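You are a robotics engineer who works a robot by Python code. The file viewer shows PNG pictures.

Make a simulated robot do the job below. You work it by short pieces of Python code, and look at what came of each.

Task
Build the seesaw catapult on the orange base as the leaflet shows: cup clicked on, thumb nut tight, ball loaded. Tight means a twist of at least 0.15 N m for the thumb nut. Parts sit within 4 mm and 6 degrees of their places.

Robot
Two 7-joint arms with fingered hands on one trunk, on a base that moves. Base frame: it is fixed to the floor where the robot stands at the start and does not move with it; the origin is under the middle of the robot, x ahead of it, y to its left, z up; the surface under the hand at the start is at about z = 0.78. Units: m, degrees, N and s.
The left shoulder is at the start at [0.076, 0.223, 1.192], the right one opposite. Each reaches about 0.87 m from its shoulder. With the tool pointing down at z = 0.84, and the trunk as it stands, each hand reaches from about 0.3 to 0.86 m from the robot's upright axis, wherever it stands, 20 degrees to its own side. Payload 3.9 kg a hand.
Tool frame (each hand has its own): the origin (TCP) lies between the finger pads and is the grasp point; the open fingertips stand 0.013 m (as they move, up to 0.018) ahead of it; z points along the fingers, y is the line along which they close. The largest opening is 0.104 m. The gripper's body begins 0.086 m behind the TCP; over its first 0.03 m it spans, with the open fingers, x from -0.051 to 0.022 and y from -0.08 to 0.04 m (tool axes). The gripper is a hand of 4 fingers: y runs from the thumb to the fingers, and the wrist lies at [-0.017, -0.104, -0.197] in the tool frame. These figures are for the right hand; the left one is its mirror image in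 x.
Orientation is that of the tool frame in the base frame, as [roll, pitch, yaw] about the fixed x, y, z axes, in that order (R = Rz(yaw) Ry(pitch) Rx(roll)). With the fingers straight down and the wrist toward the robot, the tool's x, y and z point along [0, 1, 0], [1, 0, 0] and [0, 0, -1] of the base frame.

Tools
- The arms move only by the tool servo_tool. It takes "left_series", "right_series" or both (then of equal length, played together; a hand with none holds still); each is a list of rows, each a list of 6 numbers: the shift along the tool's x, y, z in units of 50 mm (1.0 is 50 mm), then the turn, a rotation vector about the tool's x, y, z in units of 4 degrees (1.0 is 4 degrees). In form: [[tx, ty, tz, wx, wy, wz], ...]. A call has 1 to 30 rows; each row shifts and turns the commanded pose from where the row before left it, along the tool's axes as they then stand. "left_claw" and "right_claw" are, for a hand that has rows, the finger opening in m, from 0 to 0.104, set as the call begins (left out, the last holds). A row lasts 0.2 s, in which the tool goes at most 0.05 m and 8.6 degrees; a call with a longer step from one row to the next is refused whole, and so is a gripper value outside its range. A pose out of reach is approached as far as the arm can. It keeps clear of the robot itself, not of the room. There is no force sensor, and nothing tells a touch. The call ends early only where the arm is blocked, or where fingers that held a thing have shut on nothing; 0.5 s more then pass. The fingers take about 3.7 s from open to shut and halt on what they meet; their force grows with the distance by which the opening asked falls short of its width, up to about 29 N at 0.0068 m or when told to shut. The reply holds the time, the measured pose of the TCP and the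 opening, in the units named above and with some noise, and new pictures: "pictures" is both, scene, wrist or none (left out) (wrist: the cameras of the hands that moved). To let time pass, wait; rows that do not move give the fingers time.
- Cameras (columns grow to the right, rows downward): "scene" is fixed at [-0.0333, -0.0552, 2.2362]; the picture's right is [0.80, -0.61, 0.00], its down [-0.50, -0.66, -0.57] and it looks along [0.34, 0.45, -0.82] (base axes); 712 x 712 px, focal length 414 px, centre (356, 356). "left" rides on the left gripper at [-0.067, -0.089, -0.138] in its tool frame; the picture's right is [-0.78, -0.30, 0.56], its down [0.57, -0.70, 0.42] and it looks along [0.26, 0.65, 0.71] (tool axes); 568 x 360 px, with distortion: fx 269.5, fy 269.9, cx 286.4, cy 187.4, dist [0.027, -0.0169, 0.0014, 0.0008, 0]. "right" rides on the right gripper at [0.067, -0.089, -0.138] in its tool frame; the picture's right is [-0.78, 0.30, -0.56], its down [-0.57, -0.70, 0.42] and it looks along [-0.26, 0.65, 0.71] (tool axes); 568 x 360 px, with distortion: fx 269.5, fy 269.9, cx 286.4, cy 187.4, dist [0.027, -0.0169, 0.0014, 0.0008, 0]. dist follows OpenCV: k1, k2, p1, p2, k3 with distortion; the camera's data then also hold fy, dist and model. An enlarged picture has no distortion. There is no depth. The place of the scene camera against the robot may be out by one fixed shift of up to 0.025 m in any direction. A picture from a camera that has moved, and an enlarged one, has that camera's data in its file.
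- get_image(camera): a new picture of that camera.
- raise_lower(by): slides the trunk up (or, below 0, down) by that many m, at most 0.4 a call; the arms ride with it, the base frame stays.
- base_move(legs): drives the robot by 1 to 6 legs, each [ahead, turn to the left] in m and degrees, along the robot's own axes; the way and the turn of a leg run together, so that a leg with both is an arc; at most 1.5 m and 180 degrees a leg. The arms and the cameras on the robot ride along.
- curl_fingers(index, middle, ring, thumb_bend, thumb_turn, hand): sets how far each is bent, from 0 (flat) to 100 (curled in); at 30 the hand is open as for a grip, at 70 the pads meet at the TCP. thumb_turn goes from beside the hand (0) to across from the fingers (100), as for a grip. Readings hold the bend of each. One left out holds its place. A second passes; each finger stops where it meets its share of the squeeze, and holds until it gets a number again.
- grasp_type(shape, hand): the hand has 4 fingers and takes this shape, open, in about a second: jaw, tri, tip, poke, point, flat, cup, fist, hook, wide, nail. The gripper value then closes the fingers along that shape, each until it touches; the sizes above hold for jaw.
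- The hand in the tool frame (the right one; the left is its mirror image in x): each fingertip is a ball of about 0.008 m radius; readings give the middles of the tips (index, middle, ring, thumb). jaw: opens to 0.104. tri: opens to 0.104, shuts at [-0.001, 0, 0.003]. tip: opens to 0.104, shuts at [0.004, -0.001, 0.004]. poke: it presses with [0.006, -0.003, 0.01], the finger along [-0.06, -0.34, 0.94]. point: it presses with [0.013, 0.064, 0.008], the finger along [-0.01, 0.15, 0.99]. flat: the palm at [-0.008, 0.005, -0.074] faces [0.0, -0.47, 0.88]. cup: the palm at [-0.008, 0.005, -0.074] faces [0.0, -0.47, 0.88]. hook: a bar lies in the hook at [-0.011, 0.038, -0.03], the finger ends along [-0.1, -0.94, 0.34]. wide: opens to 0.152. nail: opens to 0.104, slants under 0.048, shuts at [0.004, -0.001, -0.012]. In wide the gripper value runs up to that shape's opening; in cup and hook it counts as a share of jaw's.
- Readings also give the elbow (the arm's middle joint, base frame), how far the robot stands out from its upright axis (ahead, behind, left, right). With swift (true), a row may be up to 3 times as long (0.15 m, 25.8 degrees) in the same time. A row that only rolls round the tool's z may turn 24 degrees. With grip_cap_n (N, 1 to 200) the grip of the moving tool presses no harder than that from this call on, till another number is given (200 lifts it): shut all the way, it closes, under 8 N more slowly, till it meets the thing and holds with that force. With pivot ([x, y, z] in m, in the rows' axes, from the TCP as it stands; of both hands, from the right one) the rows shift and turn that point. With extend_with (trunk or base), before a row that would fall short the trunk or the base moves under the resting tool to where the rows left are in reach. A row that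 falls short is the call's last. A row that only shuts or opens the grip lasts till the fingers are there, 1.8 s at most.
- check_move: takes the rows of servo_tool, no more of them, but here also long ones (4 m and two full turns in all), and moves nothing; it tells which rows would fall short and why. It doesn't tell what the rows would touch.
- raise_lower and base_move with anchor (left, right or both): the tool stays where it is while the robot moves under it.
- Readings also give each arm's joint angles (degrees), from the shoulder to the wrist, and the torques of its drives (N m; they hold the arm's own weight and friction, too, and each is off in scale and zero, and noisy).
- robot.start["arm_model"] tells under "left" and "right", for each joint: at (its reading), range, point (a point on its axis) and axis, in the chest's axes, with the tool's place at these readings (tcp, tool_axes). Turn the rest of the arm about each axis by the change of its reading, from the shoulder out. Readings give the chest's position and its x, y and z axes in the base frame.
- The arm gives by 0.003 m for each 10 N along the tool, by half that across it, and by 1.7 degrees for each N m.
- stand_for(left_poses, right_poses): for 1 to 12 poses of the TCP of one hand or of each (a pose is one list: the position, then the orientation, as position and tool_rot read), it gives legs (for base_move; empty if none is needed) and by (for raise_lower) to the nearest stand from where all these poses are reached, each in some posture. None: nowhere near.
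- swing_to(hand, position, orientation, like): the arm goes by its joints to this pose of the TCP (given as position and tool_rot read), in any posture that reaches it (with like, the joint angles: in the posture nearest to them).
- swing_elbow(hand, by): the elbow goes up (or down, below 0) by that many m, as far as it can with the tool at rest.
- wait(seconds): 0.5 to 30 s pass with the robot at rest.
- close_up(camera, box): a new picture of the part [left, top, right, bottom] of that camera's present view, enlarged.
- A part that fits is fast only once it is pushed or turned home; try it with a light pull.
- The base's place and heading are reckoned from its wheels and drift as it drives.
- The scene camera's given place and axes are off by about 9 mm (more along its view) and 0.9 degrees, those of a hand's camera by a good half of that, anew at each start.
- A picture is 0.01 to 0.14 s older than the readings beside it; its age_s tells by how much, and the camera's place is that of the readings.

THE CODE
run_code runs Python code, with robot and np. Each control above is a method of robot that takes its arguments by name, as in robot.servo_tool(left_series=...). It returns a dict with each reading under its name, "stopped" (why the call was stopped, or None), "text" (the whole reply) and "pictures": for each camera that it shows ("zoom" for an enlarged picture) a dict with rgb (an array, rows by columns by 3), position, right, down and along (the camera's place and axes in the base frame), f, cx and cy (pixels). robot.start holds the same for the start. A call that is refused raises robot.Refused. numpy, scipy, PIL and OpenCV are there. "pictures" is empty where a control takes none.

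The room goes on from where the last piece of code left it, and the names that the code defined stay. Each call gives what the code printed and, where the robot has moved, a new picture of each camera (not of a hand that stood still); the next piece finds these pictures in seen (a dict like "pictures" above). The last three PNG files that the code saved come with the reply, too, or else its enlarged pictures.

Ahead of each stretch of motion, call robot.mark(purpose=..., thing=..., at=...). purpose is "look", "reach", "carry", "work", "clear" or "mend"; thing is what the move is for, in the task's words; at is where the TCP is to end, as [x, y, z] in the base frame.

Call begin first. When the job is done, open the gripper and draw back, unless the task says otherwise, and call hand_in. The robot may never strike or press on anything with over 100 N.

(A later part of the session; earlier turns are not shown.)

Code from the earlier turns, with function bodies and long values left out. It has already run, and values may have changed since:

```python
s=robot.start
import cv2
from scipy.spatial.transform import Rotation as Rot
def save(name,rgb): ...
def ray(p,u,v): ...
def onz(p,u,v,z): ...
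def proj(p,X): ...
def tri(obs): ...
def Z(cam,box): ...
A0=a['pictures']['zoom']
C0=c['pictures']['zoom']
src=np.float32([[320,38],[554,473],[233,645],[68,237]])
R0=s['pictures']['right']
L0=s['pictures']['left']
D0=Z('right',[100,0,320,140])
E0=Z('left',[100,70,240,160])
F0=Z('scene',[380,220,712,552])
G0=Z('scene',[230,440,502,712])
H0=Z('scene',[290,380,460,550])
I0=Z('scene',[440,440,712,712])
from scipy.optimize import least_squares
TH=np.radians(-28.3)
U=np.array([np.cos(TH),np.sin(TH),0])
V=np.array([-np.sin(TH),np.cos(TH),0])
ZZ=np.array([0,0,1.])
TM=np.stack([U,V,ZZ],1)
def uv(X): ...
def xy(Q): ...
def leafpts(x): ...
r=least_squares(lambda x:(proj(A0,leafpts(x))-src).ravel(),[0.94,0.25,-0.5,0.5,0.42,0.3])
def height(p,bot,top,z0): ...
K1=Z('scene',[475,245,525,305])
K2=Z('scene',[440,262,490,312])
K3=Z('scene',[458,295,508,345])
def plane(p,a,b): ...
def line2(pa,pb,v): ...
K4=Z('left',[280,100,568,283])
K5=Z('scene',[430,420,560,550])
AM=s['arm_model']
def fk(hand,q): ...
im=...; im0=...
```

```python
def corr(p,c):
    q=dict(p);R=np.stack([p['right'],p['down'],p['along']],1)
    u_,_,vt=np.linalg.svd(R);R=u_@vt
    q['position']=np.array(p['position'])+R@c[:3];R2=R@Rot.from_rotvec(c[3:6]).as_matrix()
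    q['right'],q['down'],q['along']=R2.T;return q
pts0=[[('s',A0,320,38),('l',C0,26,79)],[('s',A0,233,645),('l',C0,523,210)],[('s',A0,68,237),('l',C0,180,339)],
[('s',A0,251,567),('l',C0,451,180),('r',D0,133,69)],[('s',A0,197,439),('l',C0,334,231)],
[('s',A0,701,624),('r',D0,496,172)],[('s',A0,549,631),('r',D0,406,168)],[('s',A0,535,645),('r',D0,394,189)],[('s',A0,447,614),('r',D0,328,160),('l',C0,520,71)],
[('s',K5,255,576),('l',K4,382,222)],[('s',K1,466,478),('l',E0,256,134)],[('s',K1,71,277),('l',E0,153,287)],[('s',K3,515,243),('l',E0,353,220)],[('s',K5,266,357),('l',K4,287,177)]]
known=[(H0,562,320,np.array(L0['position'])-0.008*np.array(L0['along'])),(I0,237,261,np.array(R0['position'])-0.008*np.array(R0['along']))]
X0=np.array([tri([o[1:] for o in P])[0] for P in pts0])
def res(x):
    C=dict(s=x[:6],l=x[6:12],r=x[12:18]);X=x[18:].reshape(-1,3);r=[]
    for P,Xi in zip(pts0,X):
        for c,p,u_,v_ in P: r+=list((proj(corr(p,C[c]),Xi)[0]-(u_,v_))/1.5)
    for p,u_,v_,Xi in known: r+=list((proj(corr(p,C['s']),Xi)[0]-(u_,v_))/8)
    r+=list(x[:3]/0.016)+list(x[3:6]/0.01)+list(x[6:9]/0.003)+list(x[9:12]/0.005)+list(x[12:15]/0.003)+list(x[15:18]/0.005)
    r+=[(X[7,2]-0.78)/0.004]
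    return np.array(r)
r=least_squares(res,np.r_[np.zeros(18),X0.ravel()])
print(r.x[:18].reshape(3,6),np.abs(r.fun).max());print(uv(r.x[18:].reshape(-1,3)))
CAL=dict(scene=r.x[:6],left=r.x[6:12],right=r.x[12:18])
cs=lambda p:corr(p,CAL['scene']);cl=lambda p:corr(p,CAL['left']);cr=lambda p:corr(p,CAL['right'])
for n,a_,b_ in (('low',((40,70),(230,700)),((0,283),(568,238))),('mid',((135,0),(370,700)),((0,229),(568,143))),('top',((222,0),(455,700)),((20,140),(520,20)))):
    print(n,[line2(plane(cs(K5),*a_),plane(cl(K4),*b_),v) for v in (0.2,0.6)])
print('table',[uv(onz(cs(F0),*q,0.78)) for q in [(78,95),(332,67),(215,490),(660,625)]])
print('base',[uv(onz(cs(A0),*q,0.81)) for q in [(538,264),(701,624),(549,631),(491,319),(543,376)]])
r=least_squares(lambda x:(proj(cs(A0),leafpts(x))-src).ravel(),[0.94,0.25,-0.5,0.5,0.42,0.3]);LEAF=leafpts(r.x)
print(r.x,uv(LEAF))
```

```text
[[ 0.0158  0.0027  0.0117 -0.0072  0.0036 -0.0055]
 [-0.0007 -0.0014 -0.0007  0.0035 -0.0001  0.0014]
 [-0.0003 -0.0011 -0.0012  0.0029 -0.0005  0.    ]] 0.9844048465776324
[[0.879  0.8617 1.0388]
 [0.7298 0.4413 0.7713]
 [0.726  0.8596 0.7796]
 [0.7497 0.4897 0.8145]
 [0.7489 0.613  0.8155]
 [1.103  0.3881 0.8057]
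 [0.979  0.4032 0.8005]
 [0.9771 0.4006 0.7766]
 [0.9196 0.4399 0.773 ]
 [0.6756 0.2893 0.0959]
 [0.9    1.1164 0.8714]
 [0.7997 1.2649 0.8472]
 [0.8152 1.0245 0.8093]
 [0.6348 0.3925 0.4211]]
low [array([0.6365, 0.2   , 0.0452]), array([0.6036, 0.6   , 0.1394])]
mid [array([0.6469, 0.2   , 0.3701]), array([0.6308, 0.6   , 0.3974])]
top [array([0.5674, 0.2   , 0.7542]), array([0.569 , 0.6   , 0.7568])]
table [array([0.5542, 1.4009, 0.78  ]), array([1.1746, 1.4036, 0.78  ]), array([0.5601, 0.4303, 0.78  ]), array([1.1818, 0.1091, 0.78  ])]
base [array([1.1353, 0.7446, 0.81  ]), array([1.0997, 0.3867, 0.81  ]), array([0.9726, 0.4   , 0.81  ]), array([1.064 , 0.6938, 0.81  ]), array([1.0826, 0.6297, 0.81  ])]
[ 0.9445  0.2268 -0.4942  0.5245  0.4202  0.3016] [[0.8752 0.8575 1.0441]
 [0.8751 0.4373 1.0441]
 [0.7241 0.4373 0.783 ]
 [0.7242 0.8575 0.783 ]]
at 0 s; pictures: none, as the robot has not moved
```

```python
def Rdown(yaw_uv,lean_x=0,lean_y=0):
    # tool down, tool y at heading yaw_uv in table frame; then lean about own y, x
    return Rot.from_euler('xyz',[180,0,90+np.degrees(TH)+yaw_uv],degrees=True).as_matrix()@Rot.from_euler('YX',[lean_y,lean_x],degrees=True).as_matrix()
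def rodr(a,t):
    K=np.array([[0,-a[2],a[1]],[a[2],0,-a[0]],[-a[1],a[0],0]]);return np.eye(3)+np.sin(t)*K+(1-np.cos(t))*K@K
MM={h:dict(a=np.array(AM[h]['axis'])/np.linalg.norm(AM[h]['axis'],axis=1)[:,None],p=np.array(AM[h]['point']),q=np.array(AM[h]['at']),t=np.array(AM[h]['tcp']),R=np.array(AM[h]['tool_axes']).T,rng=np.array(AM[h]['range'])) for h in AM}
def fk(hand,q):
    m=MM[hand];R=np.eye(3);t=np.zeros(3);pts=np.zeros((7,3));axs=np.zeros((7,3))
    for i in range(7):
        p=m['p'][i];pts[i]=R@p+t;axs[i]=R@m['a'][i]
        Ri=rodr(m['a'][i],np.radians(q[i]-m['q'][i]));t=R@(p-Ri@p)+t;R=R@Ri
    return R@m['t']+t,R@m['R'],pts,axs
def chest(st): # st=(u,v,z,heading in table frame)
    return xy(np.array(st[:3])),rodr(ZZ,TH+np.radians(st[3]))
def ik(hand,C,P,R,q0,it=60):
    Pc=C[1].T@(P-C[0]);Rc=C[1].T@R;q=np.array(q0,float);rng=MM[hand]['rng']
    for k in range(it):
        p,Rq,pts,axs=fk(hand,q)
        e=np.r_[Pc-p,0.25*Rot.from_matrix(Rc@Rq.T).as_rotvec()]
        if np.linalg.norm(e)<3e-4: break
        J=np.vstack([np.cross(axs,p-pts).T,0.25*axs.T])
        dq=np.degrees(J.T@np.linalg.solve(J@J.T+2e-4*np.eye(6),e));dq*=min(1,20/np.abs(dq).max())
        q=np.clip(q+dq,rng[:,0],rng[:,1])
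    return q,np.linalg.norm(e)
def spheres(hand,C,q):
    p,R,pts,axs=fk(hand,q);sg=1 if hand=='left' else -1
    W=pts[5];a6=axs[5]*sg;E=pts[3];f=(W-E)/np.linalg.norm(W-E);S=[]
    for k in np.linspace(-0.02,0.075,6): S.append((W+a6*k,0.041))
    for k in np.linspace(0,1,8): S.append(((E+f*0.11+a6*0.012)*(1-k)+(W+a6*0.063)*k,0.034))
    for k in (0,0.05,0.1): S.append((E+f*k,0.052))
    S.append(((E+pts[1])/2,0.055))
    cam=p+R@np.array([-0.067*sg,-0.089,-0.138])+R@np.array([0.26*sg,0.65,0.71])*-0.01
    S.append((cam,0.02));S.append((pts[6],0.038))
    for X,r_ in (([0.012*sg,-0.02,-0.10],0.045),([0.01*sg,0,-0.05],0.045),([0,0,-0.01],0.02)): S.append((p+R@np.array(X),r_))
    return np.array([C[1]@x+C[0] for x,_ in S]),np.array([r_ for _,r_ in S])
def leafdist(X):
    o=LEAF[2];e1=LEAF[3]-o;e2=LEAF[1]-o;d=np.atleast_2d(X)-o
    a_=np.clip(d@e1/(e1@e1),0,1);b_=np.clip(d@e2/(e2@e2),0,1)
    return np.linalg.norm(d-a_[:,None]*e1-b_[:,None]*e2,axis=1)
def clear(hand,C,q):
    X,r_=spheres(hand,C,q);return (leafdist(X)-r_).min(),(1.19-uv(X)[:,0]-r_).min(),(1.41-uv(X)[:,1]-r_).min()
def swivel(hand,q):
    _,_,pts,_=fk(hand,q);d=pts[5]-pts[1];d/=np.linalg.norm(d);e=pts[3]-pts[1];e-=d*(e@d)
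    dn=-ZZ+d*d[2];dn/=np.linalg.norm(dn);out=np.cross(d,dn)*(1 if hand=='left' else -1)
    return np.degrees(np.arctan2(e@out,e@dn))
def family(hand,C,P,R,q0):
    q,e=ik(hand,C,P,R,q0,150)
    if e>1e-3: return []
    out=[q]
    for sg in (1,-1):
        qq=q.copy();last=None
        for k in range(40):
            p,Rq,pts,axs=fk(hand,qq);J=np.vstack([np.cross(axs,p-pts).T,0.25*axs.T]);n=np.linalg.svd(J)[2][-1]
            n=n*sg*np.sign(n[2]) if last is None else n*np.sign(n@last)
            last=n;q2,e=ik(hand,C,P,R,qq+n*12,8)
            if e>5e-4 or np.linalg.norm(q2-qq)<5: break
            qq=q2;out.append(qq)
    return sorted(out,key=lambda q:swivel(hand,q))
def show(hand,st,Puv,R,q0=(60,20,0,60,0,-60,0),step=3):
    C=chest(st);F=family(hand,C,xy(np.array(Puv)),R,q0)
    if not F: print('  none')
    for q in F[::step]: print('  sw %4.0f'%swivel(hand,q),np.round(q),np.round(clear(hand,C,q),3))
for hand,st in (('left',(0.31,0.52,1.25,0)),('left',(0.285,0.65,1.32,-40)),('right',(0.31,0.85,1.27,0)),('right',(0.285,0.90,1.32,30)),('right',(0.33,0.80,1.40,90))):
    print(hand,st);show(hand,st,(1.034,0.634,0.885),Rdown(-5.7))
```

```text
left (0.31, 0.52, 1.25, 0)
  sw  -37 [ 47. -20.  27.  59. -25. -60.  -4.] [0.006 0.11  0.671]
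  sw  -12 [ 40.  -7.   2.  62.  -8. -63.   9.] [-0.003  0.11   0.643]
  sw   15 [ 40.   9. -21.  65.   9. -63.  23.] [-0.013  0.11   0.609]
  sw   44 [ 45.  24. -43.  69.  25. -59.  39.] [-0.025  0.11   0.548]
  sw   72 [ 56.  36. -67.  72.  39. -51.  54.] [-0.037  0.11   0.512]
  sw   98 [ 71.  41. -92.  74.  49. -41.  68.] [-0.04   0.11   0.508]
  sw  123 [  86.   39. -117.   75.   56.  -29.   82.] [-0.04   0.11   0.534]
  sw  147 [  98.   31. -140.   74.   57.  -16.  101.] [-0.038  0.11   0.58 ]
left (0.285, 0.65, 1.32, -40)
  sw -122 [ 91.   8. 145.  72. -61. -25. -58.] [0.011 0.11  0.696]
  sw  -97 [ 79.  -6. 122.  74. -53. -36. -42.] [0.015 0.11  0.692]
  sw  -75 [ 64. -13.  97.  76. -44. -45. -28.] [0.019 0.11  0.69 ]
  sw  -53 [ 46. -14.  71.  77. -34. -52. -15.] [0.019 0.11  0.679]
  sw  -31 [ 30.  -8.  47.  79. -24. -58.   0.] [0.006 0.11  0.647]
  sw   -6 [ 17.   5.  24.  80. -12. -62.  17.] [-0.008  0.11   0.607]
  sw   21 [ 10.  23.   4.  82.   2. -63.  35.] [-0.021  0.11   0.55 ]
  sw   49 [  9.  43. -15.  85.  14. -59.  54.] [-0.037  0.11   0.484]
  sw   75 [ 14.  60. -36.  87.  24. -53.  72.] [-0.04   0.11   0.453]
  sw   96 [ 28.  72. -61.  89.  28. -45.  88.] [-0.04   0.11   0.455]
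  sw  112 [ 46.  77. -88.  89.  29. -39. 101.] [-0.038  0.11   0.474]
  sw  126 [  65.   77. -115.   89.   28.  -33.  115.] [-0.034  0.11   0.502]
  sw  141 [  81.   71. -139.   88.   23.  -26.  133.] [-0.023  0.11   0.541]
right (0.31, 0.85, 1.27, 0)
  sw  -64 [ 62. -23.  68.  57. -46. -49. -14.] [0.018 0.112 0.6  ]
  sw  -44 [ 49. -17.  41.  59. -31. -56.  -4.] [0.008 0.112 0.631]
  sw  -20 [ 40.  -6.  15.  61. -15. -60.   8.] [-0.001  0.112  0.667]
  sw    7 [ 36.   8.  -8.  64.   1. -62.  22.] [-0.01   0.112  0.67 ]
  sw   35 [ 38.  24. -30.  68.  18. -60.  38.] [-0.017  0.112  0.677]
  sw   63 [ 46.  38. -54.  71.  31. -54.  53.] [-0.031  0.112  0.677]
  sw   88 [ 59.  47. -79.  74.  42. -45.  67.] [-0.038  0.112  0.677]
  sw  112 [  75.   48. -105.   75.   49.  -35.   82.] [-0.041  0.112  0.677]
  sw  135 [  89.   43. -130.   75.   52.  -23.   98.] [-0.039  0.112  0.677]
right (0.285, 0.9, 1.32, 30)
  sw -120 [ 82.  26. 143.  66. -59. -34. -70.] [0.005 0.112 0.532]
  sw  -94 [ 71.  13. 121.  68. -45. -45. -57.] [0.007 0.112 0.499]
  sw  -69 [ 57.   5.  97.  71. -31. -53. -42.] [0.01  0.112 0.5  ]
  sw  -44 [ 40.   3.  74.  73. -19. -59. -26.] [0.014 0.112 0.533]
  sw  -18 [ 24.   9.  50.  75.  -6. -61. -10.] [0.006 0.112 0.593]
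  sw    9 [ 11.  21.  29.  77.   8. -60.   8.] [-0.001  0.112  0.64 ]
  sw   38 [  2.  37.  10.  79.  20. -55.  27.] [-0.01   0.112  0.672]
  sw   66 [ -2.  56. -10.  81.  31. -47.  46.] [-0.025  0.112  0.677]
  sw   92 [  3.  73. -32.  82.  36. -36.  65.] [-0.037  0.112  0.677]
  sw  110 [ 17.  83. -57.  83.  36. -28.  82.] [-0.041  0.112  0.677]
  sw  123 [ 34.  87. -83.  83.  31. -22.  96.] [-0.039  0.112  0.677]
  sw  132 [  52.   88. -108.   81.   22.  -16.  113.] [-0.039  0.112  0.677]
  sw  141 [  65.   85. -128.   78.    8.  -11.  134.] [-0.034  0.112  0.677]
  sw  147 [  73.   82. -140.   74.  -12.   -7.  159.] [-0.008  0.112  0.677]
right (0.33, 0.8, 1.4, 90)
  sw  -49 [ 11.  35. 146.  70.  -7. -58. -52.] [0.007 0.112 0.459]
  sw  -21 [  1.  20. 126.  74.   7. -57. -34.] [0.012 0.112 0.49 ]
  sw    7 [-13.   9. 104.  77.  19. -53. -16.] [0.017 0.112 0.525]
  sw   33 [-29.   5.  81.  78.  27. -46.   3.] [0.015 0.112 0.563]
  sw   59 [-45.   9.  59.  79.  31. -36.  23.] [0.001 0.112 0.597]
  sw   83 [-58.  18.  39.  78.  30. -26.  46.] [-0.025  0.112  0.619]
  sw  102 [-65.  27.  24.  76.  21. -17.  73.] [-0.04   0.112  0.627]
at 0 s; pictures: none, as the robot has not moved
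```

```python
print(swivel('left',AM['left']['at']),swivel('right',AM['right']['at']))
r=robot.check_move(left_series=[[0,2,-1,0,0,0]]);print({k:v for k,v in r.items() if k!='pictures'})
qf=(56,36,-67,72,-141,51,-126)
for st in ((0.31,0.58,1.25,0),(0.29,0.62,1.28,-20),(0.285,0.70,1.32,-40)):
    print('flip',st);show('left',st,(1.034,0.634,0.89),Rdown(-5.7),qf,2)
st=(0.29,0.62,1.28,-20)
for yaw in (-30,-50,-70):
    print('post',yaw);show('left',st,(1.064,0.694,0.878),Rdown(yaw))
    print('post flip',yaw);show('left',st,(1.064,0.694,0.878),Rdown(yaw),qf)
```

```text
28.772104678511074 61.21945519540135
{'stopped': None, 'text': 'every row is in reach\nleft fingertips at the last pose, as now bent (base frame): [[0.621, 0.196, 1.089], [0.622, 0.219, 1.088], [0.622, 0.243, 1.092], [0.502, 0.208, 1.091]]', 'every row is in reach': '', 'left fingertips at the last pose, as now bent (base frame)': [[0.621, 0.196, 1.089], [0.622, 0.219, 1.088], [0.622, 0.243, 1.092], [0.502, 0.208, 1.091]]}
flip (0.31, 0.58, 1.25, 0)
  sw   43 [  49.   15.  -22.   55. -159.   60. -161.] [0.02  0.11  0.527]
  sw   60 [  55.   22.  -38.   53. -147.   57. -153.] [0.019 0.11  0.506]
  sw   76 [  62.   27.  -55.   52. -134.   52. -147.] [0.018 0.11  0.496]
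  sw   91 [  70.   30.  -72.   51. -122.   46. -142.] [0.016 0.11  0.496]
  sw  106 [  78.   31.  -89.   50. -109.   40. -138.] [0.015 0.11  0.504]
  sw  120 [  85.   29. -105.   49.  -95.   34. -136.] [0.015 0.11  0.519]
  sw  132 [  92.   27. -121.   49.  -80.   27. -136.] [0.015 0.11  0.538]
  sw  144 [  97.   23. -135.   50.  -63.   21. -140.] [0.016 0.11  0.557]
  sw  153 [ 100.   19. -147.   51.  -45.   16. -147.] [0.018 0.11  0.566]
flip (0.29, 0.62, 1.28, -20)
  sw   44 [  32.   31.  -12.   69. -160.   63. -155.] [0.02  0.11  0.498]
  sw   61 [  37.   40.  -27.   67. -149.   59. -146.] [0.017 0.11  0.475]
  sw   77 [  45.   48.  -44.   66. -139.   54. -137.] [0.015 0.11  0.464]
  sw   91 [  54.   53.  -62.   65. -130.   49. -130.] [0.013 0.11  0.464]
  sw  104 [  64.   55.  -79.   65. -122.   43. -125.] [0.012 0.11  0.473]
  sw  118 [  75.   54.  -98.   64. -113.   36. -119.] [0.012 0.11  0.491]
  sw  131 [  84.   51. -115.   63. -104.   30. -115.] [0.011 0.11  0.516]
  sw  144 [  92.   46. -132.   62.  -92.   22. -113.] [0.011 0.11  0.547]
  sw  156 [  98.   40. -147.   62.  -77.   15. -115.] [0.011 0.11  0.568]
flip (0.285, 0.7, 1.32, -40)
  sw   50 [  16.   41.   -2.   75. -160.   61. -144.] [0.017 0.11  0.461]
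  sw   67 [  20.   52.  -17.   74. -151.   57. -134.] [0.014 0.11  0.444]
  sw   83 [  27.   60.  -34.   73. -143.   53. -125.] [0.012 0.11  0.439]
  sw   96 [  37.   66.  -52.   72. -136.   48. -117.] [0.011 0.11  0.446]
  sw  108 [  48.   70.  -70.   72. -130.   44. -111.] [0.011 0.11  0.459]
  sw  119 [  60.   70.  -89.   71. -125.   39. -105.] [0.01  0.11  0.478]
  sw  130 [  72.   68. -107.   70. -120.   33.  -99.] [0.01  0.11  0.502]
  sw  142 [  82.   64. -125.   70. -114.   27.  -92.] [0.01  0.11  0.534]
  sw  157 [  90.   56. -143.   69. -107.   20.  -86.] [0.01  0.11  0.559]
post -30
  sw -124 [ 89.   7. 143.  49. -72. -40. -71.] [0.054 0.076 0.595]
  sw -102 [ 81.  -2. 118.  51. -52. -49. -65.] [0.054 0.076 0.594]
  sw  -80 [ 70.  -7.  91.  54. -35. -57. -57.] [0.051 0.076 0.592]
  sw  -57 [ 56.  -7.  65.  57. -19. -62. -46.] [0.031 0.076 0.59 ]
  sw  -33 [ 44.  -1.  39.  60.  -2. -64. -34.] [0.014 0.076 0.589]
  sw   -6 [ 35.  10.  15.  63.  15. -63. -20.] [0.003 0.076 0.568]
  sw   23 [ 31.  25.  -8.  66.  32. -58.  -5.] [0.001 0.076 0.519]
  sw   52 [ 34.  41. -31.  69.  46. -49.   8.] [0.003 0.076 0.465]
  sw   69 [  40.   47.  -34.   49. -110.   42.  164.] [0.019 0.076 0.456]
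  sw   79 [ 43.  53. -56.  71.  58. -38.  21.] [0.007 0.076 0.438]
  sw   88 [ 49.  54. -60.  49. -90.  34. 166.] [0.034 0.076 0.448]
  sw   99 [ 56.  56. -77.  49. -76.  28. 165.] [0.04  0.076 0.45 ]
  sw  109 [ 63.  57. -93.  51. -61.  23. 162.] [0.045 0.076 0.456]
  sw  117 [  68.   60. -101.   73.   71.  -18.   39.] [0.004 0.076 0.454]
  sw  124 [  73.   59. -110.   73.   72.  -14.   43.] [0.003 0.076 0.463]
  sw  130 [  78.   56. -127.   59.  -10.   10.  134.] [0.036 0.076 0.479]
  sw  135 [  81.   55. -133.   62.    8.    7.  120.] [0.027 0.076 0.485]
  sw  138 [  83.   54. -136.   66.   25.    4.  104.] [0.021 0.076 0.49 ]
  sw  141 [  84.   54. -136.   69.   42.    2.   88.] [0.013 0.076 0.494]
post flip -30
  none
post -50
  sw -129 [ 85.  15. 147.  36. -79. -51. -84.] [0.057 0.073 0.571]
  sw -110 [ 80.   8. 123.  38. -57. -58. -81.] [0.057 0.073 0.57 ]
  sw  -88 [ 72.   3.  98.  41. -35. -64. -76.] [0.057 0.073 0.569]
  sw  -65 [ 62.   1.  72.  45. -15. -69. -68.] [0.047 0.073 0.568]
  sw  -40 [ 51.   4.  46.  50.   5. -71. -58.] [0.03  0.073 0.567]
  sw  -13 [ 42.  13.  22.  54.  25. -70. -47.] [0.019 0.073 0.566]
  sw   17 [ 37.  25.  -1.  57.  45. -64. -36.] [0.018 0.073 0.531]
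  sw   48 [ 38.  39. -25.  60.  64. -54. -27.] [0.024 0.073 0.482]
  sw   77 [ 45.  50. -49.  62.  83. -43. -22.] [0.036 0.073 0.456]
  sw  103 [ 58.  56. -74.  62. 102. -32. -22.] [0.052 0.073 0.457]
  sw  126 [ 70.  56. -96.  60. 124. -26. -31.] [0.057 0.073 0.477]
  sw  144 [  79.   51. -113.   55.  150.  -24.  -45.] [0.057 0.073 0.505]
post flip -50
  none
post -70
  sw -159 [ 69.  24.  90.   5. -30. -64. -82.] [0.073 0.072 0.555]
  sw  -99 [ 66.  18.  67.  17.  -7. -70. -82.] [0.073 0.072 0.555]
  sw  -59 [ 59.  17.  43.  26.  16. -73. -77.] [0.06  0.072 0.555]
  sw  -21 [ 52.  21.  18.  33.  39. -73. -70.] [0.048 0.072 0.555]
  sw   17 [ 49.  29.  -6.  38.  62. -69. -63.] [0.046 0.072 0.544]
  sw   55 [ 50.  38. -31.  40.  85. -61. -60.] [0.053 0.072 0.516]
  sw   91 [ 57.  44. -55.  40. 108. -54. -61.] [0.066 0.072 0.507]
  sw  124 [ 65.  45. -79.  36. 132. -50. -67.] [0.073 0.072 0.519]
  sw  158 [  72.   41. -101.   28.  157.  -50.  -75.] [0.073 0.072 0.545]
post flip -70
  none
at 0 s; pictures: scene
```

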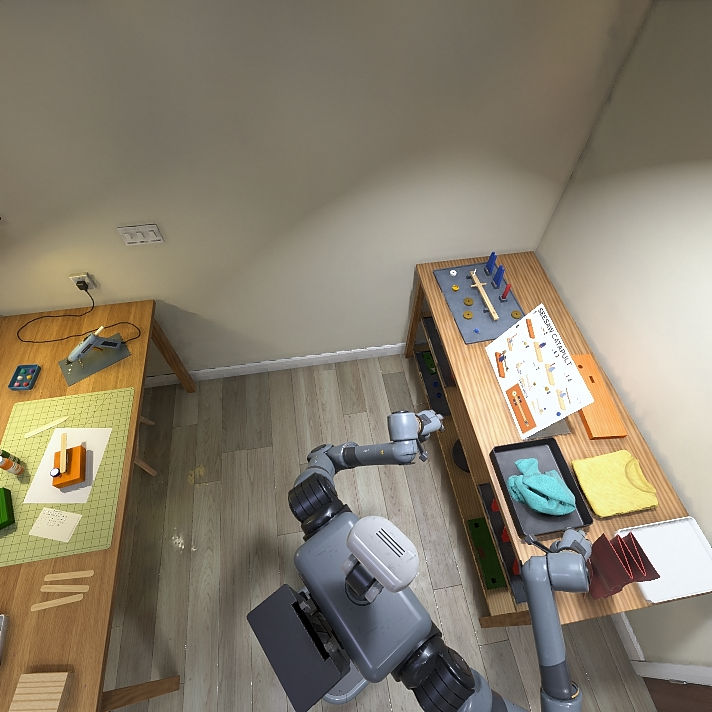

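```python
PO=dict(up1=((0.889,1.298,0.885),0),up2=((0.894,1.206,0.885),0),near=((1.034,0.634,0.89),-5.7),far=((1.082,0.63,0.89),-5.7),farhi=((1.082,0.63,0.95),-5.7),
 postp=((0.895,1.116,0.872),15),post=((1.064,0.694,0.878),10),beamp=((0.805,1.15,0.808),3),beam=((1.052,0.572,0.893),-5.7),
 w1=((0.725,1.115,0.791),20),w2=((0.70,1.04,0.791),20),w3=((0.92,1.01,0.791),0),w=((1.064,0.694,0.91),5),nutp=((0.71,1.31,0.791),45),cupp=((0.695,1.21,0.797),45),cup=((1.04,0.455,0.912),-20),ball=((0.712,0.95,0.793),0))
def summ(hand,st,P,R,q0):
    C=chest(st);F=family(hand,C,xy(np.array(P)),R,q0)
    F=[q for q in F if np.sign(q[5])==np.sign(q0[5])]
    if not F: return 'none'
    sw=np.array([swivel(hand,q) for q in F]);q=F[np.argmin(abs(sw-85))];cl_=np.array([clear(hand,C,q) for q in F])
    return 'sw %d..%d'%(sw.min(),sw.max())+' '+str(np.round(q))+' '+str(np.round(clear(hand,C,q),3))+' %.3f..%.3f'%(cl_[:,0].min(),cl_[:,0].max())
for st in ((0.30,0.60,1.22,-12),(0.29,0.62,1.24,-25),(0.285,0.68,1.26,-40)):
    print(st)
    for n,(P,yaw) in PO.items(): print('  ',n,summ('left',st,P,Rdown(yaw),qf))
```

```text
(0.3, 0.6, 1.22, -12)
   up1 none
   up2 none
   near sw 40..151 [  61.   48.  -61.   67. -128.   54. -136.] [0.015 0.11  0.459] 0.006..0.018
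   far sw 39..146 [  65.   40.  -60.   48. -123.   50. -146.] [0.049 0.062 0.504] 0.008..0.060
   farhi sw 39..150 [  68.   44.  -59.   54. -121.   56. -146.] [0.093 0.062 0.491] 0.050..0.095
   postp none
   post sw 49..152 [  60.   47.  -59.   60. -133.   58. -126.] [0.034 0.083 0.461] 0.009..0.035
   beamp none
   beam sw 45..149 [  66.   36.  -61.   54. -130.   55. -137.] [0.031 0.092 0.522] 0.017..0.033
   w1 none
   w2 none
   w3 none
   w sw 41..149 [  62.   51.  -59.   63. -128.   57. -132.] [0.049 0.082 0.448] 0.024..0.051
   nutp none
   cupp sw 155..170 [  80.  114. -141.   93. -151.   16.  -68.] [0.245 0.457 0.148] 0.245..0.245
   cup sw 44..147 [  73.   21.  -61.   38. -123.   51. -153.] [0.035 0.102 0.583] 0.035..0.035
   ball none
(0.29, 0.62, 1.24, -25)
   up1 none
   up2 none
   near sw 42..153 [  47.   62.  -51.   75. -131.   54. -131.] [0.014 0.11  0.447] 0.007..0.017
   far sw 38..149 [  51.   55.  -50.   60. -128.   51. -141.] [0.055 0.062 0.484] 0.005..0.058
   farhi sw 39..146 [  54.   59.  -49.   65. -125.   57. -141.] [0.092 0.062 0.472] 0.044..0.092
   postp none
   post sw 51..154 [  41.   59.  -40.   69. -139.   61. -124.] [0.034 0.083 0.447] 0.010..0.034
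   beamp none
   beam sw 43..152 [  53.   51.  -51.   65. -134.   57. -132.] [0.03  0.092 0.504] 0.013..0.032
   w1 none
   w2 none
   w3 sw 155..156 [  66.   95. -122.   80. -147.    1.  -87.] [0.064 0.225 0.341] 0.064..0.064
   w sw 44..150 [  42.   63.  -40.   72. -134.   60. -130.] [0.049 0.082 0.435] 0.024..0.050
   nutp none
   cupp none
   cup sw 38..147 [  65.   39.  -61.   52. -125.   51. -144.] [0.035 0.102 0.577] 0.027..0.035
   ball none
(0.285, 0.68, 1.26, -40)
   up1 none
   up2 none
   near sw 38..148 [  26.   70.  -33.   81. -135.   57. -125.] [0.013 0.11  0.43 ] 0.007..0.016
   far sw 42..148 [  32.   64.  -32.   67. -134.   54. -135.] [0.057 0.062 0.462] 0.011..0.057
   farhi sw 35..147 [  34.   69.  -30.   72. -130.   60. -136.] [0.091 0.062 0.45 ] 0.039..0.091
   postp sw 161..163 [  57.  121. -125.   89. -149.    1.  -74.] [0.15  0.253 0.239] 0.150..0.150
   post sw 49..154 [  25.   70.  -31.   75. -139.   60. -115.] [0.032 0.083 0.426] 0.009..0.034
   beamp none
   beam sw 45..154 [  39.   62.  -40.   71. -137.   58. -125.] [0.029 0.092 0.487] 0.016..0.032
   w1 none
   w2 none
   w3 sw 96..153 [ -45.   59.   18.   80. -111.   24. -171.] [0.064 0.225 0.268] 0.063..0.064
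   w sw 43..149 [  21.   70.  -22.   78. -137.   62. -124.] [0.047 0.082 0.413] 0.024..0.049
   nutp none
   cupp none
   cup sw 44..150 [  53.   51.  -50.   59. -131.   54. -137.] [0.035 0.102 0.562] 0.033..0.035
   ball none
at 0 s; pictures: none, as the robot has not moved
```

```python
for st in ((0.285,0.74,1.28,90),(0.285,0.70,1.25,80)):
    print(st)
    for n,(P,yaw) in PO.items(): print('  ',n,summ('right',st,P,Rdown(yaw),qf))
st=(0.285,0.72,1.28,85)
show('right',st,(1.034,0.634,0.89),Rdown(-5.7),qf,1)
for yaw in (-30,0,30,60,90,110):
    print(yaw,summ('right',st,(1.064,0.694,0.935),Rdown(yaw),qf))
```

```text
(0.285, 0.74, 1.28, 90)
   up1 sw 66..154 [  30.   61.  -25.   56. -150.   77.  -94.] [0.156 0.256 0.022] 0.145..0.304
   up2 sw 62..152 [   6.   70.  -11.   78. -146.   80.  -89.] [0.111 0.251 0.114] 0.094..0.271
   near none
   far none
   farhi none
   postp sw 63..148 [ -25.   63.   15.   96. -150.   69. -105.] [0.084 0.247 0.232] 0.080..0.181
   post none
   beamp sw 76..158 [  -5.   65.  -14.   93. -155.   80.  -76.] [0.092 0.339 0.176] 0.091..0.235
   beam none
   w1 sw 87..161 [ -11.   67.  -20.  108. -161.   76.  -75.] [0.1   0.368 0.242] 0.100..0.203
   w2 sw 102..164 [ -15.   79.  -31.  120. -162.   75.  -58.] [0.119 0.349 0.317] 0.119..0.134
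   w3 sw 80..171 [ -35.   58.   13.   92. -156.   64.  -90.] [0.035 0.225 0.31 ] 0.032..0.087
   w none
   nutp sw 67..160 [  21.   57.  -35.   76. -154.   57. -107.] [0.128 0.404 0.062] 0.119..0.328
   cupp sw 72..163 [   4.   67.  -29.   99. -158.   61.  -96.] [0.103 0.37  0.162] 0.095..0.265
   cup none
   ball sw 100..170 [ -36.   73.  -15.  125. -163.   83.  -47.] [0.047 0.361 0.37 ] 0.047..0.047
(0.285, 0.7, 1.25, 80)
   up1 sw 76..148 [  57.   42.  -33.   29. -158.   73. -102.] [0.19  0.256 0.022] 0.187..0.253
   up2 sw 68..150 [  38.   61.  -35.   65. -146.   82.  -93.] [0.101 0.251 0.114] 0.090..0.236
   near sw -179..178 [  83.  147. -142.   86. -107.   19. -119.] [0.011 0.112 0.677] 0.007..0.018
   far sw -172..-171 [ -15.  119.  -73.   84. -159.    2.  -22.] [0.06  0.064 0.645] 0.057..0.060
   farhi none
   postp sw 58..149 [   7.   70.  -13.   88. -146.   73. -103.] [0.064 0.247 0.232] 0.058..0.181
   post sw 172..174 [  32.  120. -108.   86. -149.    1.  -55.] [0.039 0.079 0.644] 0.039..0.044
   beamp sw 69..152 [  25.   61.  -37.   83. -151.   83.  -78.] [0.08  0.339 0.176] 0.078..0.227
   beam sw 177..178 [  47.  126. -131.   85. -156.    1.  -42.] [0.029 0.094 0.665] 0.029..0.031
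   w1 sw 71..154 [  20.   65.  -42.  101. -155.   79.  -78.] [0.078 0.361 0.242] 0.072..0.203
   w2 sw 78..152 [   6.   69.  -37.  115. -160.   83.  -73.] [0.076 0.355 0.317] 0.072..0.134
   w3 sw 70..160 [  -9.   67.   -8.   89. -152.   71.  -89.] [0.019 0.225 0.31 ] 0.018..0.087
   w sw -179..-178 [  -8.  125.  -72.   93. -164.    4.  -26.] [0.058 0.08  0.631] 0.051..0.058
   nutp sw 60..160 [  45.   46.  -52.   60. -148.   56. -112.] [0.137 0.425 0.062] 0.127..0.296
   cupp sw 68..161 [  29.   58.  -45.   89. -153.   64. -103.] [0.086 0.377 0.162] 0.082..0.266
   cup none
   ball sw 77..155 [ -10.   71.  -26.  123. -159.   92.  -57.] [0.047 0.358 0.37 ] 0.047..0.047
  none
-30 sw -178..179 [  89.  144. -140.   80. -112.   41.  -94.] [0.067 0.086 0.588] 0.066..0.074
0 sw -178..-177 [  20.  124. -105.   90. -164.    4.  -26.] [0.072 0.081 0.602] 0.067..0.072
30 none
60 none
90 none
110 none
at 0 s; pictures: none, as the robot has not moved
```

```python
for st in ((0.285,0.80,1.25,55),(0.285,0.88,1.25,40),(0.33,0.62,1.22,88)):
    print(st,uv(chest(st)[0]+chest(st)[1]@np.array([0.076,-0.223,0])))
    for n,(P,yaw) in PO.items(): print('  ',n,summ('right',st,P,Rdown(yaw),qf))
```

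```text
(0.285, 0.8, 1.25, 55) [0.5113 0.7343 1.25  ]
   up1 sw 78..144 [  68.   20.  -45.   27. -157.   72. -102.] [0.198 0.256 0.022] 0.194..0.250
   up2 sw 62..157 [  57.   44.  -56.   64. -146.   81.  -92.] [0.106 0.251 0.114] 0.093..0.248
   near sw -179..179 [  95.  125. -143.   86. -109.   21. -120.] [0.011 0.112 0.677] 0.007..0.018
   far sw 144..156 [  87.  112. -147.   73.  -74.   11. -143.] [0.059 0.064 0.681] 0.059..0.067
   farhi sw 91..155 [ 133.  146. -143.   77. -115.   46. -151.] [0.095 0.064 0.681] 0.092..0.102
   postp sw 58..153 [  41.   62.  -50.   88. -144.   71. -101.] [0.072 0.247 0.232] 0.062..0.181
   post none
   beamp sw 68..160 [  46.   47.  -60.   84. -152.   83.  -79.] [0.083 0.339 0.176] 0.081..0.235
   beam sw -177..-177 [ -53.  127.  -22.   83. -161.    1.  -30.] [0.032 0.094 0.676] 0.032..0.032
   w1 sw 75..162 [  41.   52.  -65.  101. -158.   80.  -80.] [0.078 0.368 0.242] 0.076..0.203
   w2 sw 83..159 [  34.   61.  -67.  116. -161.   82.  -74.] [0.08  0.36  0.317] 0.080..0.134
   w3 sw 73..159 [  24.   64.  -42.   89. -152.   70.  -89.] [0.021 0.225 0.31 ] 0.020..0.087
   w sw 133..153 [  94.  118. -142.   81.  -89.   17. -142.] [0.052 0.08  0.635] 0.052..0.060
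   nutp sw 65..160 [  56.   26.  -66.   59. -149.   56. -113.] [0.138 0.428 0.062] 0.130..0.295
   cupp sw 68..162 [  49.   44.  -68.   89. -153.   63. -102.] [0.09  0.379 0.162] 0.086..0.266
   cup none
   ball sw 80..153 [  26.   69.  -64.  124. -160.   91.  -57.] [0.047 0.362 0.37 ] 0.047..0.047
(0.285, 0.88, 1.25, 40) [0.4866 0.758  1.25  ]
   up1 sw 77..150 [  71.   13.  -57.   34. -151.   72. -101.] [0.194 0.256 0.023] 0.190..0.269
   up2 sw 65..159 [  65.   37.  -67.   66. -142.   77.  -92.] [0.121 0.251 0.114] 0.104..0.260
   near sw 51..141 [ -26.   72.   17.   79. -121.   46. -150.] [0.018 0.112 0.677] 0.011..0.021
   far sw 59..143 [ -12.   73.    8.   65. -117.   45. -158.] [0.042 0.064 0.681] 0.016..0.067
   farhi sw 55..134 [ -15.   74.   18.   70. -117.   53. -159.] [0.088 0.064 0.681] 0.060..0.098
   postp sw 59..156 [  52.   56.  -61.   89. -143.   68. -103.] [0.086 0.247 0.232] 0.077..0.182
   post sw 86..126 [ -11.   72.    3.   70. -109.   40. -171.] [0.027 0.079 0.644] 0.027..0.047
   beamp sw 71..161 [  54.   41.  -71.   86. -151.   80.  -79.] [0.097 0.339 0.176] 0.095..0.235
   beam sw 75..135 [ -25.   70.   21.   68. -113.   44. -166.] [0.034 0.094 0.725] 0.027..0.042
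   w1 sw 78..163 [  50.   47.  -77.  104. -157.   77.  -81.] [0.097 0.383 0.242] 0.095..0.203
   w2 sw 81..172 [  47.   57.  -81.  118. -162.   78.  -74.] [0.105 0.378 0.317] 0.102..0.134
   w3 sw 65..160 [  35.   59.  -53.   88. -152.   67.  -93.] [0.03  0.225 0.31 ] 0.025..0.088
   w sw 60..139 [ -13.   75.    8.   74. -114.   45. -161.] [0.058 0.08  0.635] 0.030..0.060
   nutp sw 61..163 [  62.   20.  -77.   64. -146.   54. -111.] [0.147 0.428 0.062] 0.135..0.311
   cupp sw 63..171 [  57.   38.  -79.   92. -152.   61. -102.] [0.105 0.389 0.162] 0.099..0.267
   cup sw 70..135 [ -32.   71.   28.   58. -109.   44. -165.] [0.047 0.108 0.733] 0.043..0.048
   ball sw 83..165 [  31.   66.  -70.  126. -164.   87.  -65.] [0.047 0.404 0.37 ] 0.047..0.047
(0.33, 0.62, 1.22, 88) [0.5555 0.6882 1.22  ]
   up1 none
   up2 sw 68..148 [  41.   62.  -33.   59. -146.   86.  -92.] [0.08  0.251 0.114] 0.067..0.208
   near sw -178..178 [  53.  144. -125.  103. -120.   18.  -84.] [0.007 0.112 0.677] 0.007..0.021
   far sw -179..-168 [ -12.  129.  -79.  100. -164.    8.   -8.] [0.064 0.064 0.667] 0.050..0.064
   farhi sw -168..-167 [ -11.  138.  -81.  103. -164.    2.   -7.] [0.099 0.064 0.659] 0.096..0.099
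   postp sw 58..145 [  10.   71.  -11.   87. -145.   80. -100.] [0.036 0.247 0.232] 0.026..0.177
   post sw 139..177 [  75.  145. -135.   92. -104.   16. -123.] [0.036 0.079 0.644] 0.034..0.046
   beamp sw 68..155 [  28.   61.  -35.   79. -149.   88.  -77.] [0.05  0.339 0.176] 0.044..0.214
   beam sw -179..178 [  53.  144. -137.   94.  -94.    4. -111.] [0.026 0.094 0.73 ] 0.024..0.033
   w1 sw 69..149 [  23.   64.  -39.   97. -152.   85.  -77.] [0.041 0.336 0.242] 0.033..0.203
   w2 sw 74..153 [  16.   71.  -41.  112. -152.   89.  -67.] [0.042 0.318 0.317] 0.025..0.134
   w3 sw 71..154 [  -9.   69.   -6.   91. -149.   78.  -83.] [0.001 0.225 0.31 ] -0.003..0.086
   w sw -179..179 [ 14. 134. -99.  97. -94.   0. -98.] [0.046 0.08  0.635] 0.046..0.060
   nutp sw 60..156 [  50.   44.  -49.   50. -146.   58. -113.] [0.126 0.423 0.062] 0.115..0.257
   cupp sw 66..158 [  38.   61.  -51.   83. -147.   67.  -98.] [0.067 0.355 0.162] 0.052..0.254
   cup sw -176..-175 [  37.  138. -134.   97. -164.    4.  -21.] [0.037 0.108 0.712] 0.033..0.037
   ball sw 70..145 [  -1.   71.  -29.  121. -151.  100.  -51.] [0.034 0.312 0.37 ] 0.023..0.047
at 0 s; pictures: none, as the robot has not moved
```

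```python
rng_=np.random.default_rng(0)
def allsol(hand,C,P,R,n=60):
    out=[];rg=MM[hand]['rng']
    for k in range(n):
        q0=np.array([rng_.uniform(-60,90),rng_.uniform(0,100),rng_.uniform(-100,100),70,rng_.uniform(-160,160),rng_.uniform(-80,80),rng_.uniform(-170,170)])
        q,e=ik(hand,C,P,R,q0,40)
        if e<5e-4: out.append(q)
    return sorted(out,key=lambda q:(np.sign(q[5]),swivel(hand,q)))
def showall(hand,st,P,R,n=80):
    C=chest(st) if len(st)==4 else st;last=None
    for q in allsol(hand,C,xy(np.array(P)),R,n):
        key=(np.sign(q[5]),round(swivel(hand,q)/25))
        if key!=last and -40<swivel(hand,q)<150: print('    sw %4.0f'%swivel(hand,q),np.round(q),np.round(clear(hand,C,q),3))
        last=key
for st in ((0.285,0.75,1.25,70),(0.285,0.66,1.3,88)):
    print(st)
    for n,yaw in (('near',-5.7),('post',35),('beam',-5.7),('w',20),('w',90),('cup',10),('up2',0)):
        print(' ',n,yaw);showall('right',st,PO[n][0],Rdown(yaw))
```

```text
-21.   44.] [0.009 0.078 0.663]
    sw   -5 [   8.   21.   95.   89. -164.   83.  137.] [-0.02   0.078  0.619]
    sw   36 [ -22.   31.   70.   84. -136.   69.  162.] [-0.     0.078  0.663]
    sw   47 [ -29.   35.   64.   83. -130.   64.  167.] [0.009 0.078 0.663]
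  w 90
    sw  -37 [  22.   49.   93.   53.   14. -112.  -99.] [0.008 0.056 0.609]
    sw   33 [-14.  51.  61.  63.  73. -96. -77.] [0.018 0.064 0.671]
    sw   40 [-17.  53.  57.  63.  79. -93. -76.] [0.023 0.064 0.671]
    sw   63 [-28.  59.  48.  63.  95. -84. -76.] [0.044 0.063 0.671]
    sw   89 [-38.  69.  37.  61. 114. -74. -79.] [0.074 0.065 0.671]
    sw  144 [-45.  92.   4.  52. 163. -64. -97.] [0.1   0.06  0.671]
    sw   -6 [   9.   48.  103.   47. -164.  108.   70.] [0.002 0.061 0.638]
    sw   34 [ -12.   54.   70.   39. -117.   96.   80.] [0.015 0.065 0.671]
    sw   47 [ -18.   57.   58.   38. -101.   90.   82.] [0.024 0.065 0.671]
    sw   78 [-31.  67.  28.  38. -60.  78.  80.] [0.05  0.065 0.671]
    sw   88 [-35.  71.  18.  39. -47.  74.  78.] [0.058 0.064 0.671]
    sw  115 [-43.  83.  -4.  45. -15.  67.  70.] [0.08  0.062 0.671]
    sw  139 [-44.  94. -24.  50.  12.  64.  60.] [0.092 0.058 0.671]
  cup 10
    sw  -35 [ 10.  43. 116.  73.   3. -86. -53.] [0.024 0.103 0.636]
    sw   -5 [ -8.  34. 100.  78.  25. -83. -36.] [0.019 0.103 0.669]
    sw   19 [-23.  30.  87.  81.  40. -76. -24.] [0.022 0.103 0.7  ]
    sw   50 [-43.  32.  70.  83.  58. -62. -12.] [0.032 0.103 0.739]
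    sw   64 [-52.  35.  63.  84.  66. -54.  -7.] [0.037 0.103 0.752]
    sw   88 [-66.  43.  52.  84.  78. -40.  -1.] [0.04  0.103 0.766]
    sw   -9 [  -3.   36.  123.   69. -164.   84.  120.] [-0.006  0.103  0.664]
    sw   24 [ -25.   32.  100.   65. -137.   73.  136.] [0.011 0.103 0.708]
    sw   77 [-58.  41.  59.  61. -89.  47. 148.] [0.04  0.103 0.759]
    sw   88 [-64.  45.  50.  61. -76.  40. 147.] [0.04  0.103 0.763]
  up2 0
    sw  -35 [ 43. -10.  44.  65. -59. -71.  53.] [0.239 0.251 0.114]
    sw   -8 [ 33.   4.  16.  68. -35. -82.  63.] [0.182 0.251 0.114]
    sw   24 [ 28.  25. -11.  72.  -7. -90.  79.] [0.117 0.251 0.114]
    sw   45 [ 30.  38. -27.  76.  10. -90.  90.] [0.091 0.251 0.114]
    sw   64 [ 36.  50. -43.  80.  24. -88. 101.] [0.082 0.251 0.114]
    sw  101 [ 60.  64. -85.  85.  48. -75. 118.] [0.13  0.251 0.114]
    sw  137 [  91.   59. -131.   86.   68.  -56.  130.] [0.214 0.251 0.114]
    sw   23 [  28.   22.   12.   77.  164.   89. -123.] [0.117 0.251 0.114]
    sw   62 [  34.   46.  -20.   71. -164.   88. -102.] [0.084 0.251 0.114]
    sw   71 [  38.   51.  -30.   70. -156.   86.  -97.] [0.085 0.251 0.114]
    sw   98 [  56.   62.  -65.   67. -133.   76.  -85.] [0.125 0.251 0.114]
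    sw  125 [  80.   61. -107.   65. -110.   63.  -77.] [0.187 0.251 0.114]
    sw  147 [  95.   53. -137.   63.  -90.   50.  -74.] [0.232 0.251 0.114]
(0.285, 0.66, 1.3, 88)
  near -5.7
    sw   -9 [  3.  13.  96.  93.  -3. -69.  -3.] [-0.002  0.112  0.624]
    sw   14 [-14.  10.  79.  95.   7. -67.  15.] [-0.004  0.112  0.668]
    sw   44 [-37.  15.  59.  97.  17. -61.  37.] [-0.013  0.112  0.677]
    sw   65 [-51.  24.  46.  98.  23. -54.  53.] [-0.029  0.112  0.677]
    sw   88 [-64.  36.  34.  98.  27. -45.  72.] [-0.04   0.112  0.677]
    sw   72 [ -53.   27.   59.   86. -140.   51. -147.] [0.018 0.112 0.677]
    sw   88 [ -62.   36.   50.   84. -134.   45. -137.] [0.015 0.112 0.677]
  post 35
    sw  -35 [ 16.  31. 112.  76.   5. -79. -58.] [0.014 0.075 0.569]
    sw   -9 [  1.  24.  96.  80.  21. -76. -43.] [0.004 0.075 0.634]
    sw   33 [-26.  23.  69.  84.  45. -62. -20.] [0.004 0.075 0.679]
    sw   44 [-33.  26.  62.  85.  50. -57. -15.] [0.008 0.075 0.679]
    sw   68 [-47.  34.  48.  85.  60. -44.  -4.] [0.018 0.075 0.679]
    sw  -14 [   6.   26.  120.   72. -164.   77.  113.] [-0.032  0.075  0.625]
    sw   21 [ -17.   23.   93.   68. -138.   67.  131.] [-0.023  0.075  0.679]
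    sw   66 [ -44.   34.   57.   64. -102.   45.  145.] [0.009 0.076 0.679]
    sw   94 [-58.  47.  35.  63. -73.  29. 144.] [0.031 0.075 0.679]
  beam -5.7
    sw  -29 [ 12.  27. 115.  83.  -9. -68. -23.] [0.013 0.094 0.59 ]
    sw  -10 [  0.  20. 103.  86.   2. -68. -10.] [0.002 0.094 0.638]
    sw   13 [-16.  15.  87.  88.  12. -66.   6.] [-0.001  0.094  0.678]
    sw   61 [-49.  22.  54.  91.  30. -52.  40.] [-0.003  0.094  0.739]
    sw   74 [-57.  27.  46.  91.  33. -46.  49.] [-0.008  0.094  0.739]
    sw   90 [-66.  35.  37.  91.  35. -39.  62.] [-0.018  0.094  0.739]
    sw    9 [ -11.   17.  110.   82. -164.   66.  160.] [-0.006  0.094  0.671]
    sw   52 [ -41.   19.   77.   78. -141.   55. -172.] [0.019 0.094 0.739]
    sw   67 [ -51.   24.   67.   77. -134.   49. -164.] [0.032 0.094 0.739]
    sw   94 [ -66.   37.   49.   74. -120.   37. -149.] [0.035 0.094 0.739]
  w 20
    sw  -31 [ 18.  27. 107.  85.  -1. -77. -39.] [0.027 0.078 0.558]
    sw  -10 [  3.  21.  94.  88.  11. -75. -25.] [0.02  0.078 0.624]
    sw   13 [-13.  19.  79.  91.  23. -70. -11.] [0.016 0.078 0.653]
    sw   49 [-38.  26.  57.  93.  38. -56.  12.] [0.022 0.078 0.662]
    sw   69 [-51.  33.  47.  93.  44. -47.  25.] [0.025 0.078 0.663]
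    sw   93 [-64.  46.  35.  93.  48. -33.  41.] [0.011 0.078 0.663]
    sw   -5 [   2.   21.  111.   83. -164.   74.  136.] [-0.006  0.078  0.635]
    sw   35 [ -27.   22.   82.   78. -139.   63.  160.] [0.01  0.078 0.663]
    sw   60 [ -43.   30.   65.   76. -124.   51.  172.] [0.033 0.078 0.663]
  w 90
    sw  -29 [   1.   51.  106.   45.   24. -102.  -97.] [0.04  0.059 0.64 ]
    sw  -10 [  -6.   48.   95.   49.   39. -100.  -91.] [0.035 0.066 0.654]
    sw   29 [-23.  46.  75.  53.  69. -91. -82.] [0.044 0.066 0.671]
    sw   59 [-35.  50.  61.  54.  90. -81. -80.] [0.064 0.065 0.671]
    sw   71 [-40.  53.  55.  54.  99. -77. -81.] [0.075 0.065 0.671]
    sw   91 [-46.  58.  45.  52. 114. -71. -83.] [0.094 0.066 0.671]
    sw  114 [-51.  66.  33.  49. 133. -65. -88.] [0.1   0.068 0.671]
    sw  147 [-53.  78.  10.  42. 162. -63. -99.] [0.1   0.057 0.671]
    sw  -38 [  7.  56. 147.  44. 160. 102.  56.] [0.044 0.057 0.633]
    sw  -34 [  6.  55. 145.  43. 164. 102.  57.] [0.042 0.057 0.636]
    sw   -1 [  -7.   50.  122.   36. -164.   99.   68.] [0.035 0.061 0.661]
    sw   42 [ -26.   51.   79.   28. -110.   87.   76.] [0.048 0.064 0.671]
    sw   72 [-38.  57.  40.  28. -62.  76.  75.] [0.063 0.063 0.671]
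    sw   92 [-45.  63.  17.  31. -34.  70.  72.] [0.075 0.062 0.671]
    sw  113 [-50.  70.  -2.  36.  -9.  65.  66.] [0.085 0.06  0.671]
    sw  138 [-52.  78. -21.  42.  16.  63.  59.] [0.096 0.058 0.671]
  cup 10
    sw   -1 [-17.  26. 112.  75.  26. -75. -35.] [0.033 0.103 0.687]
    sw   17 [-26.  21. 100.  77.  37. -70. -26.] [0.034 0.103 0.71 ]
    sw   46 [-44.  19.  80.  80.  53. -58. -13.] [0.038 0.103 0.747]
    sw   68 [-57.  22.  65.  81.  64. -47.  -5.] [0.04  0.103 0.768]
    sw  -10 [ -11.   32.  140.   66. -164.   76.  118.] [0.002 0.103 0.677]
    sw   45 [ -42.   21.   94.   60. -120.   58.  141.] [0.031 0.103 0.745]
    sw   65 [ -54.   23.   75.   58. -102.   48.  146.] [0.04  0.103 0.764]
  up2 0
    sw  -28 [ 40.   9.  50.  51. -53. -67.  63.] [0.231 0.251 0.114]
    sw   -9 [ 32.  16.  30.  53. -35. -73.  69.] [0.2   0.251 0.114]
    sw   18 [ 25.  29.   5.  57. -11. -79.  80.] [0.16  0.251 0.114]
    sw   42 [ 23.  41. -14.  61.   8. -81.  91.] [0.133 0.251 0.114]
    sw   71 [ 28.  57. -39.  66.  29. -78. 104.] [0.125 0.251 0.114]
    sw  110 [ 50.  70. -84.  71.  54. -66. 119.] [0.172 0.251 0.114]
    sw  -13 [  34.   12.   54.   69.  137.   72. -135.] [0.206 0.251 0.114]
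    sw  -11 [  33.   12.   53.   69.  138.   73. -135.] [0.203 0.251 0.114]
    sw   15 [  26.   25.   33.   65.  156.   79. -123.] [0.163 0.251 0.115]
    sw   67 [  26.   52.  -10.   56. -164.   78. -100.] [0.126 0.251 0.114]
    sw   88 [  34.   62.  -36.   53. -145.   73.  -91.] [0.143 0.251 0.114]
    sw  113 [  51.   68.  -73.   51. -122.   64.  -84.] [0.18  0.251 0.114]
at 0 s; pictures: none, as the robot has not moved
```

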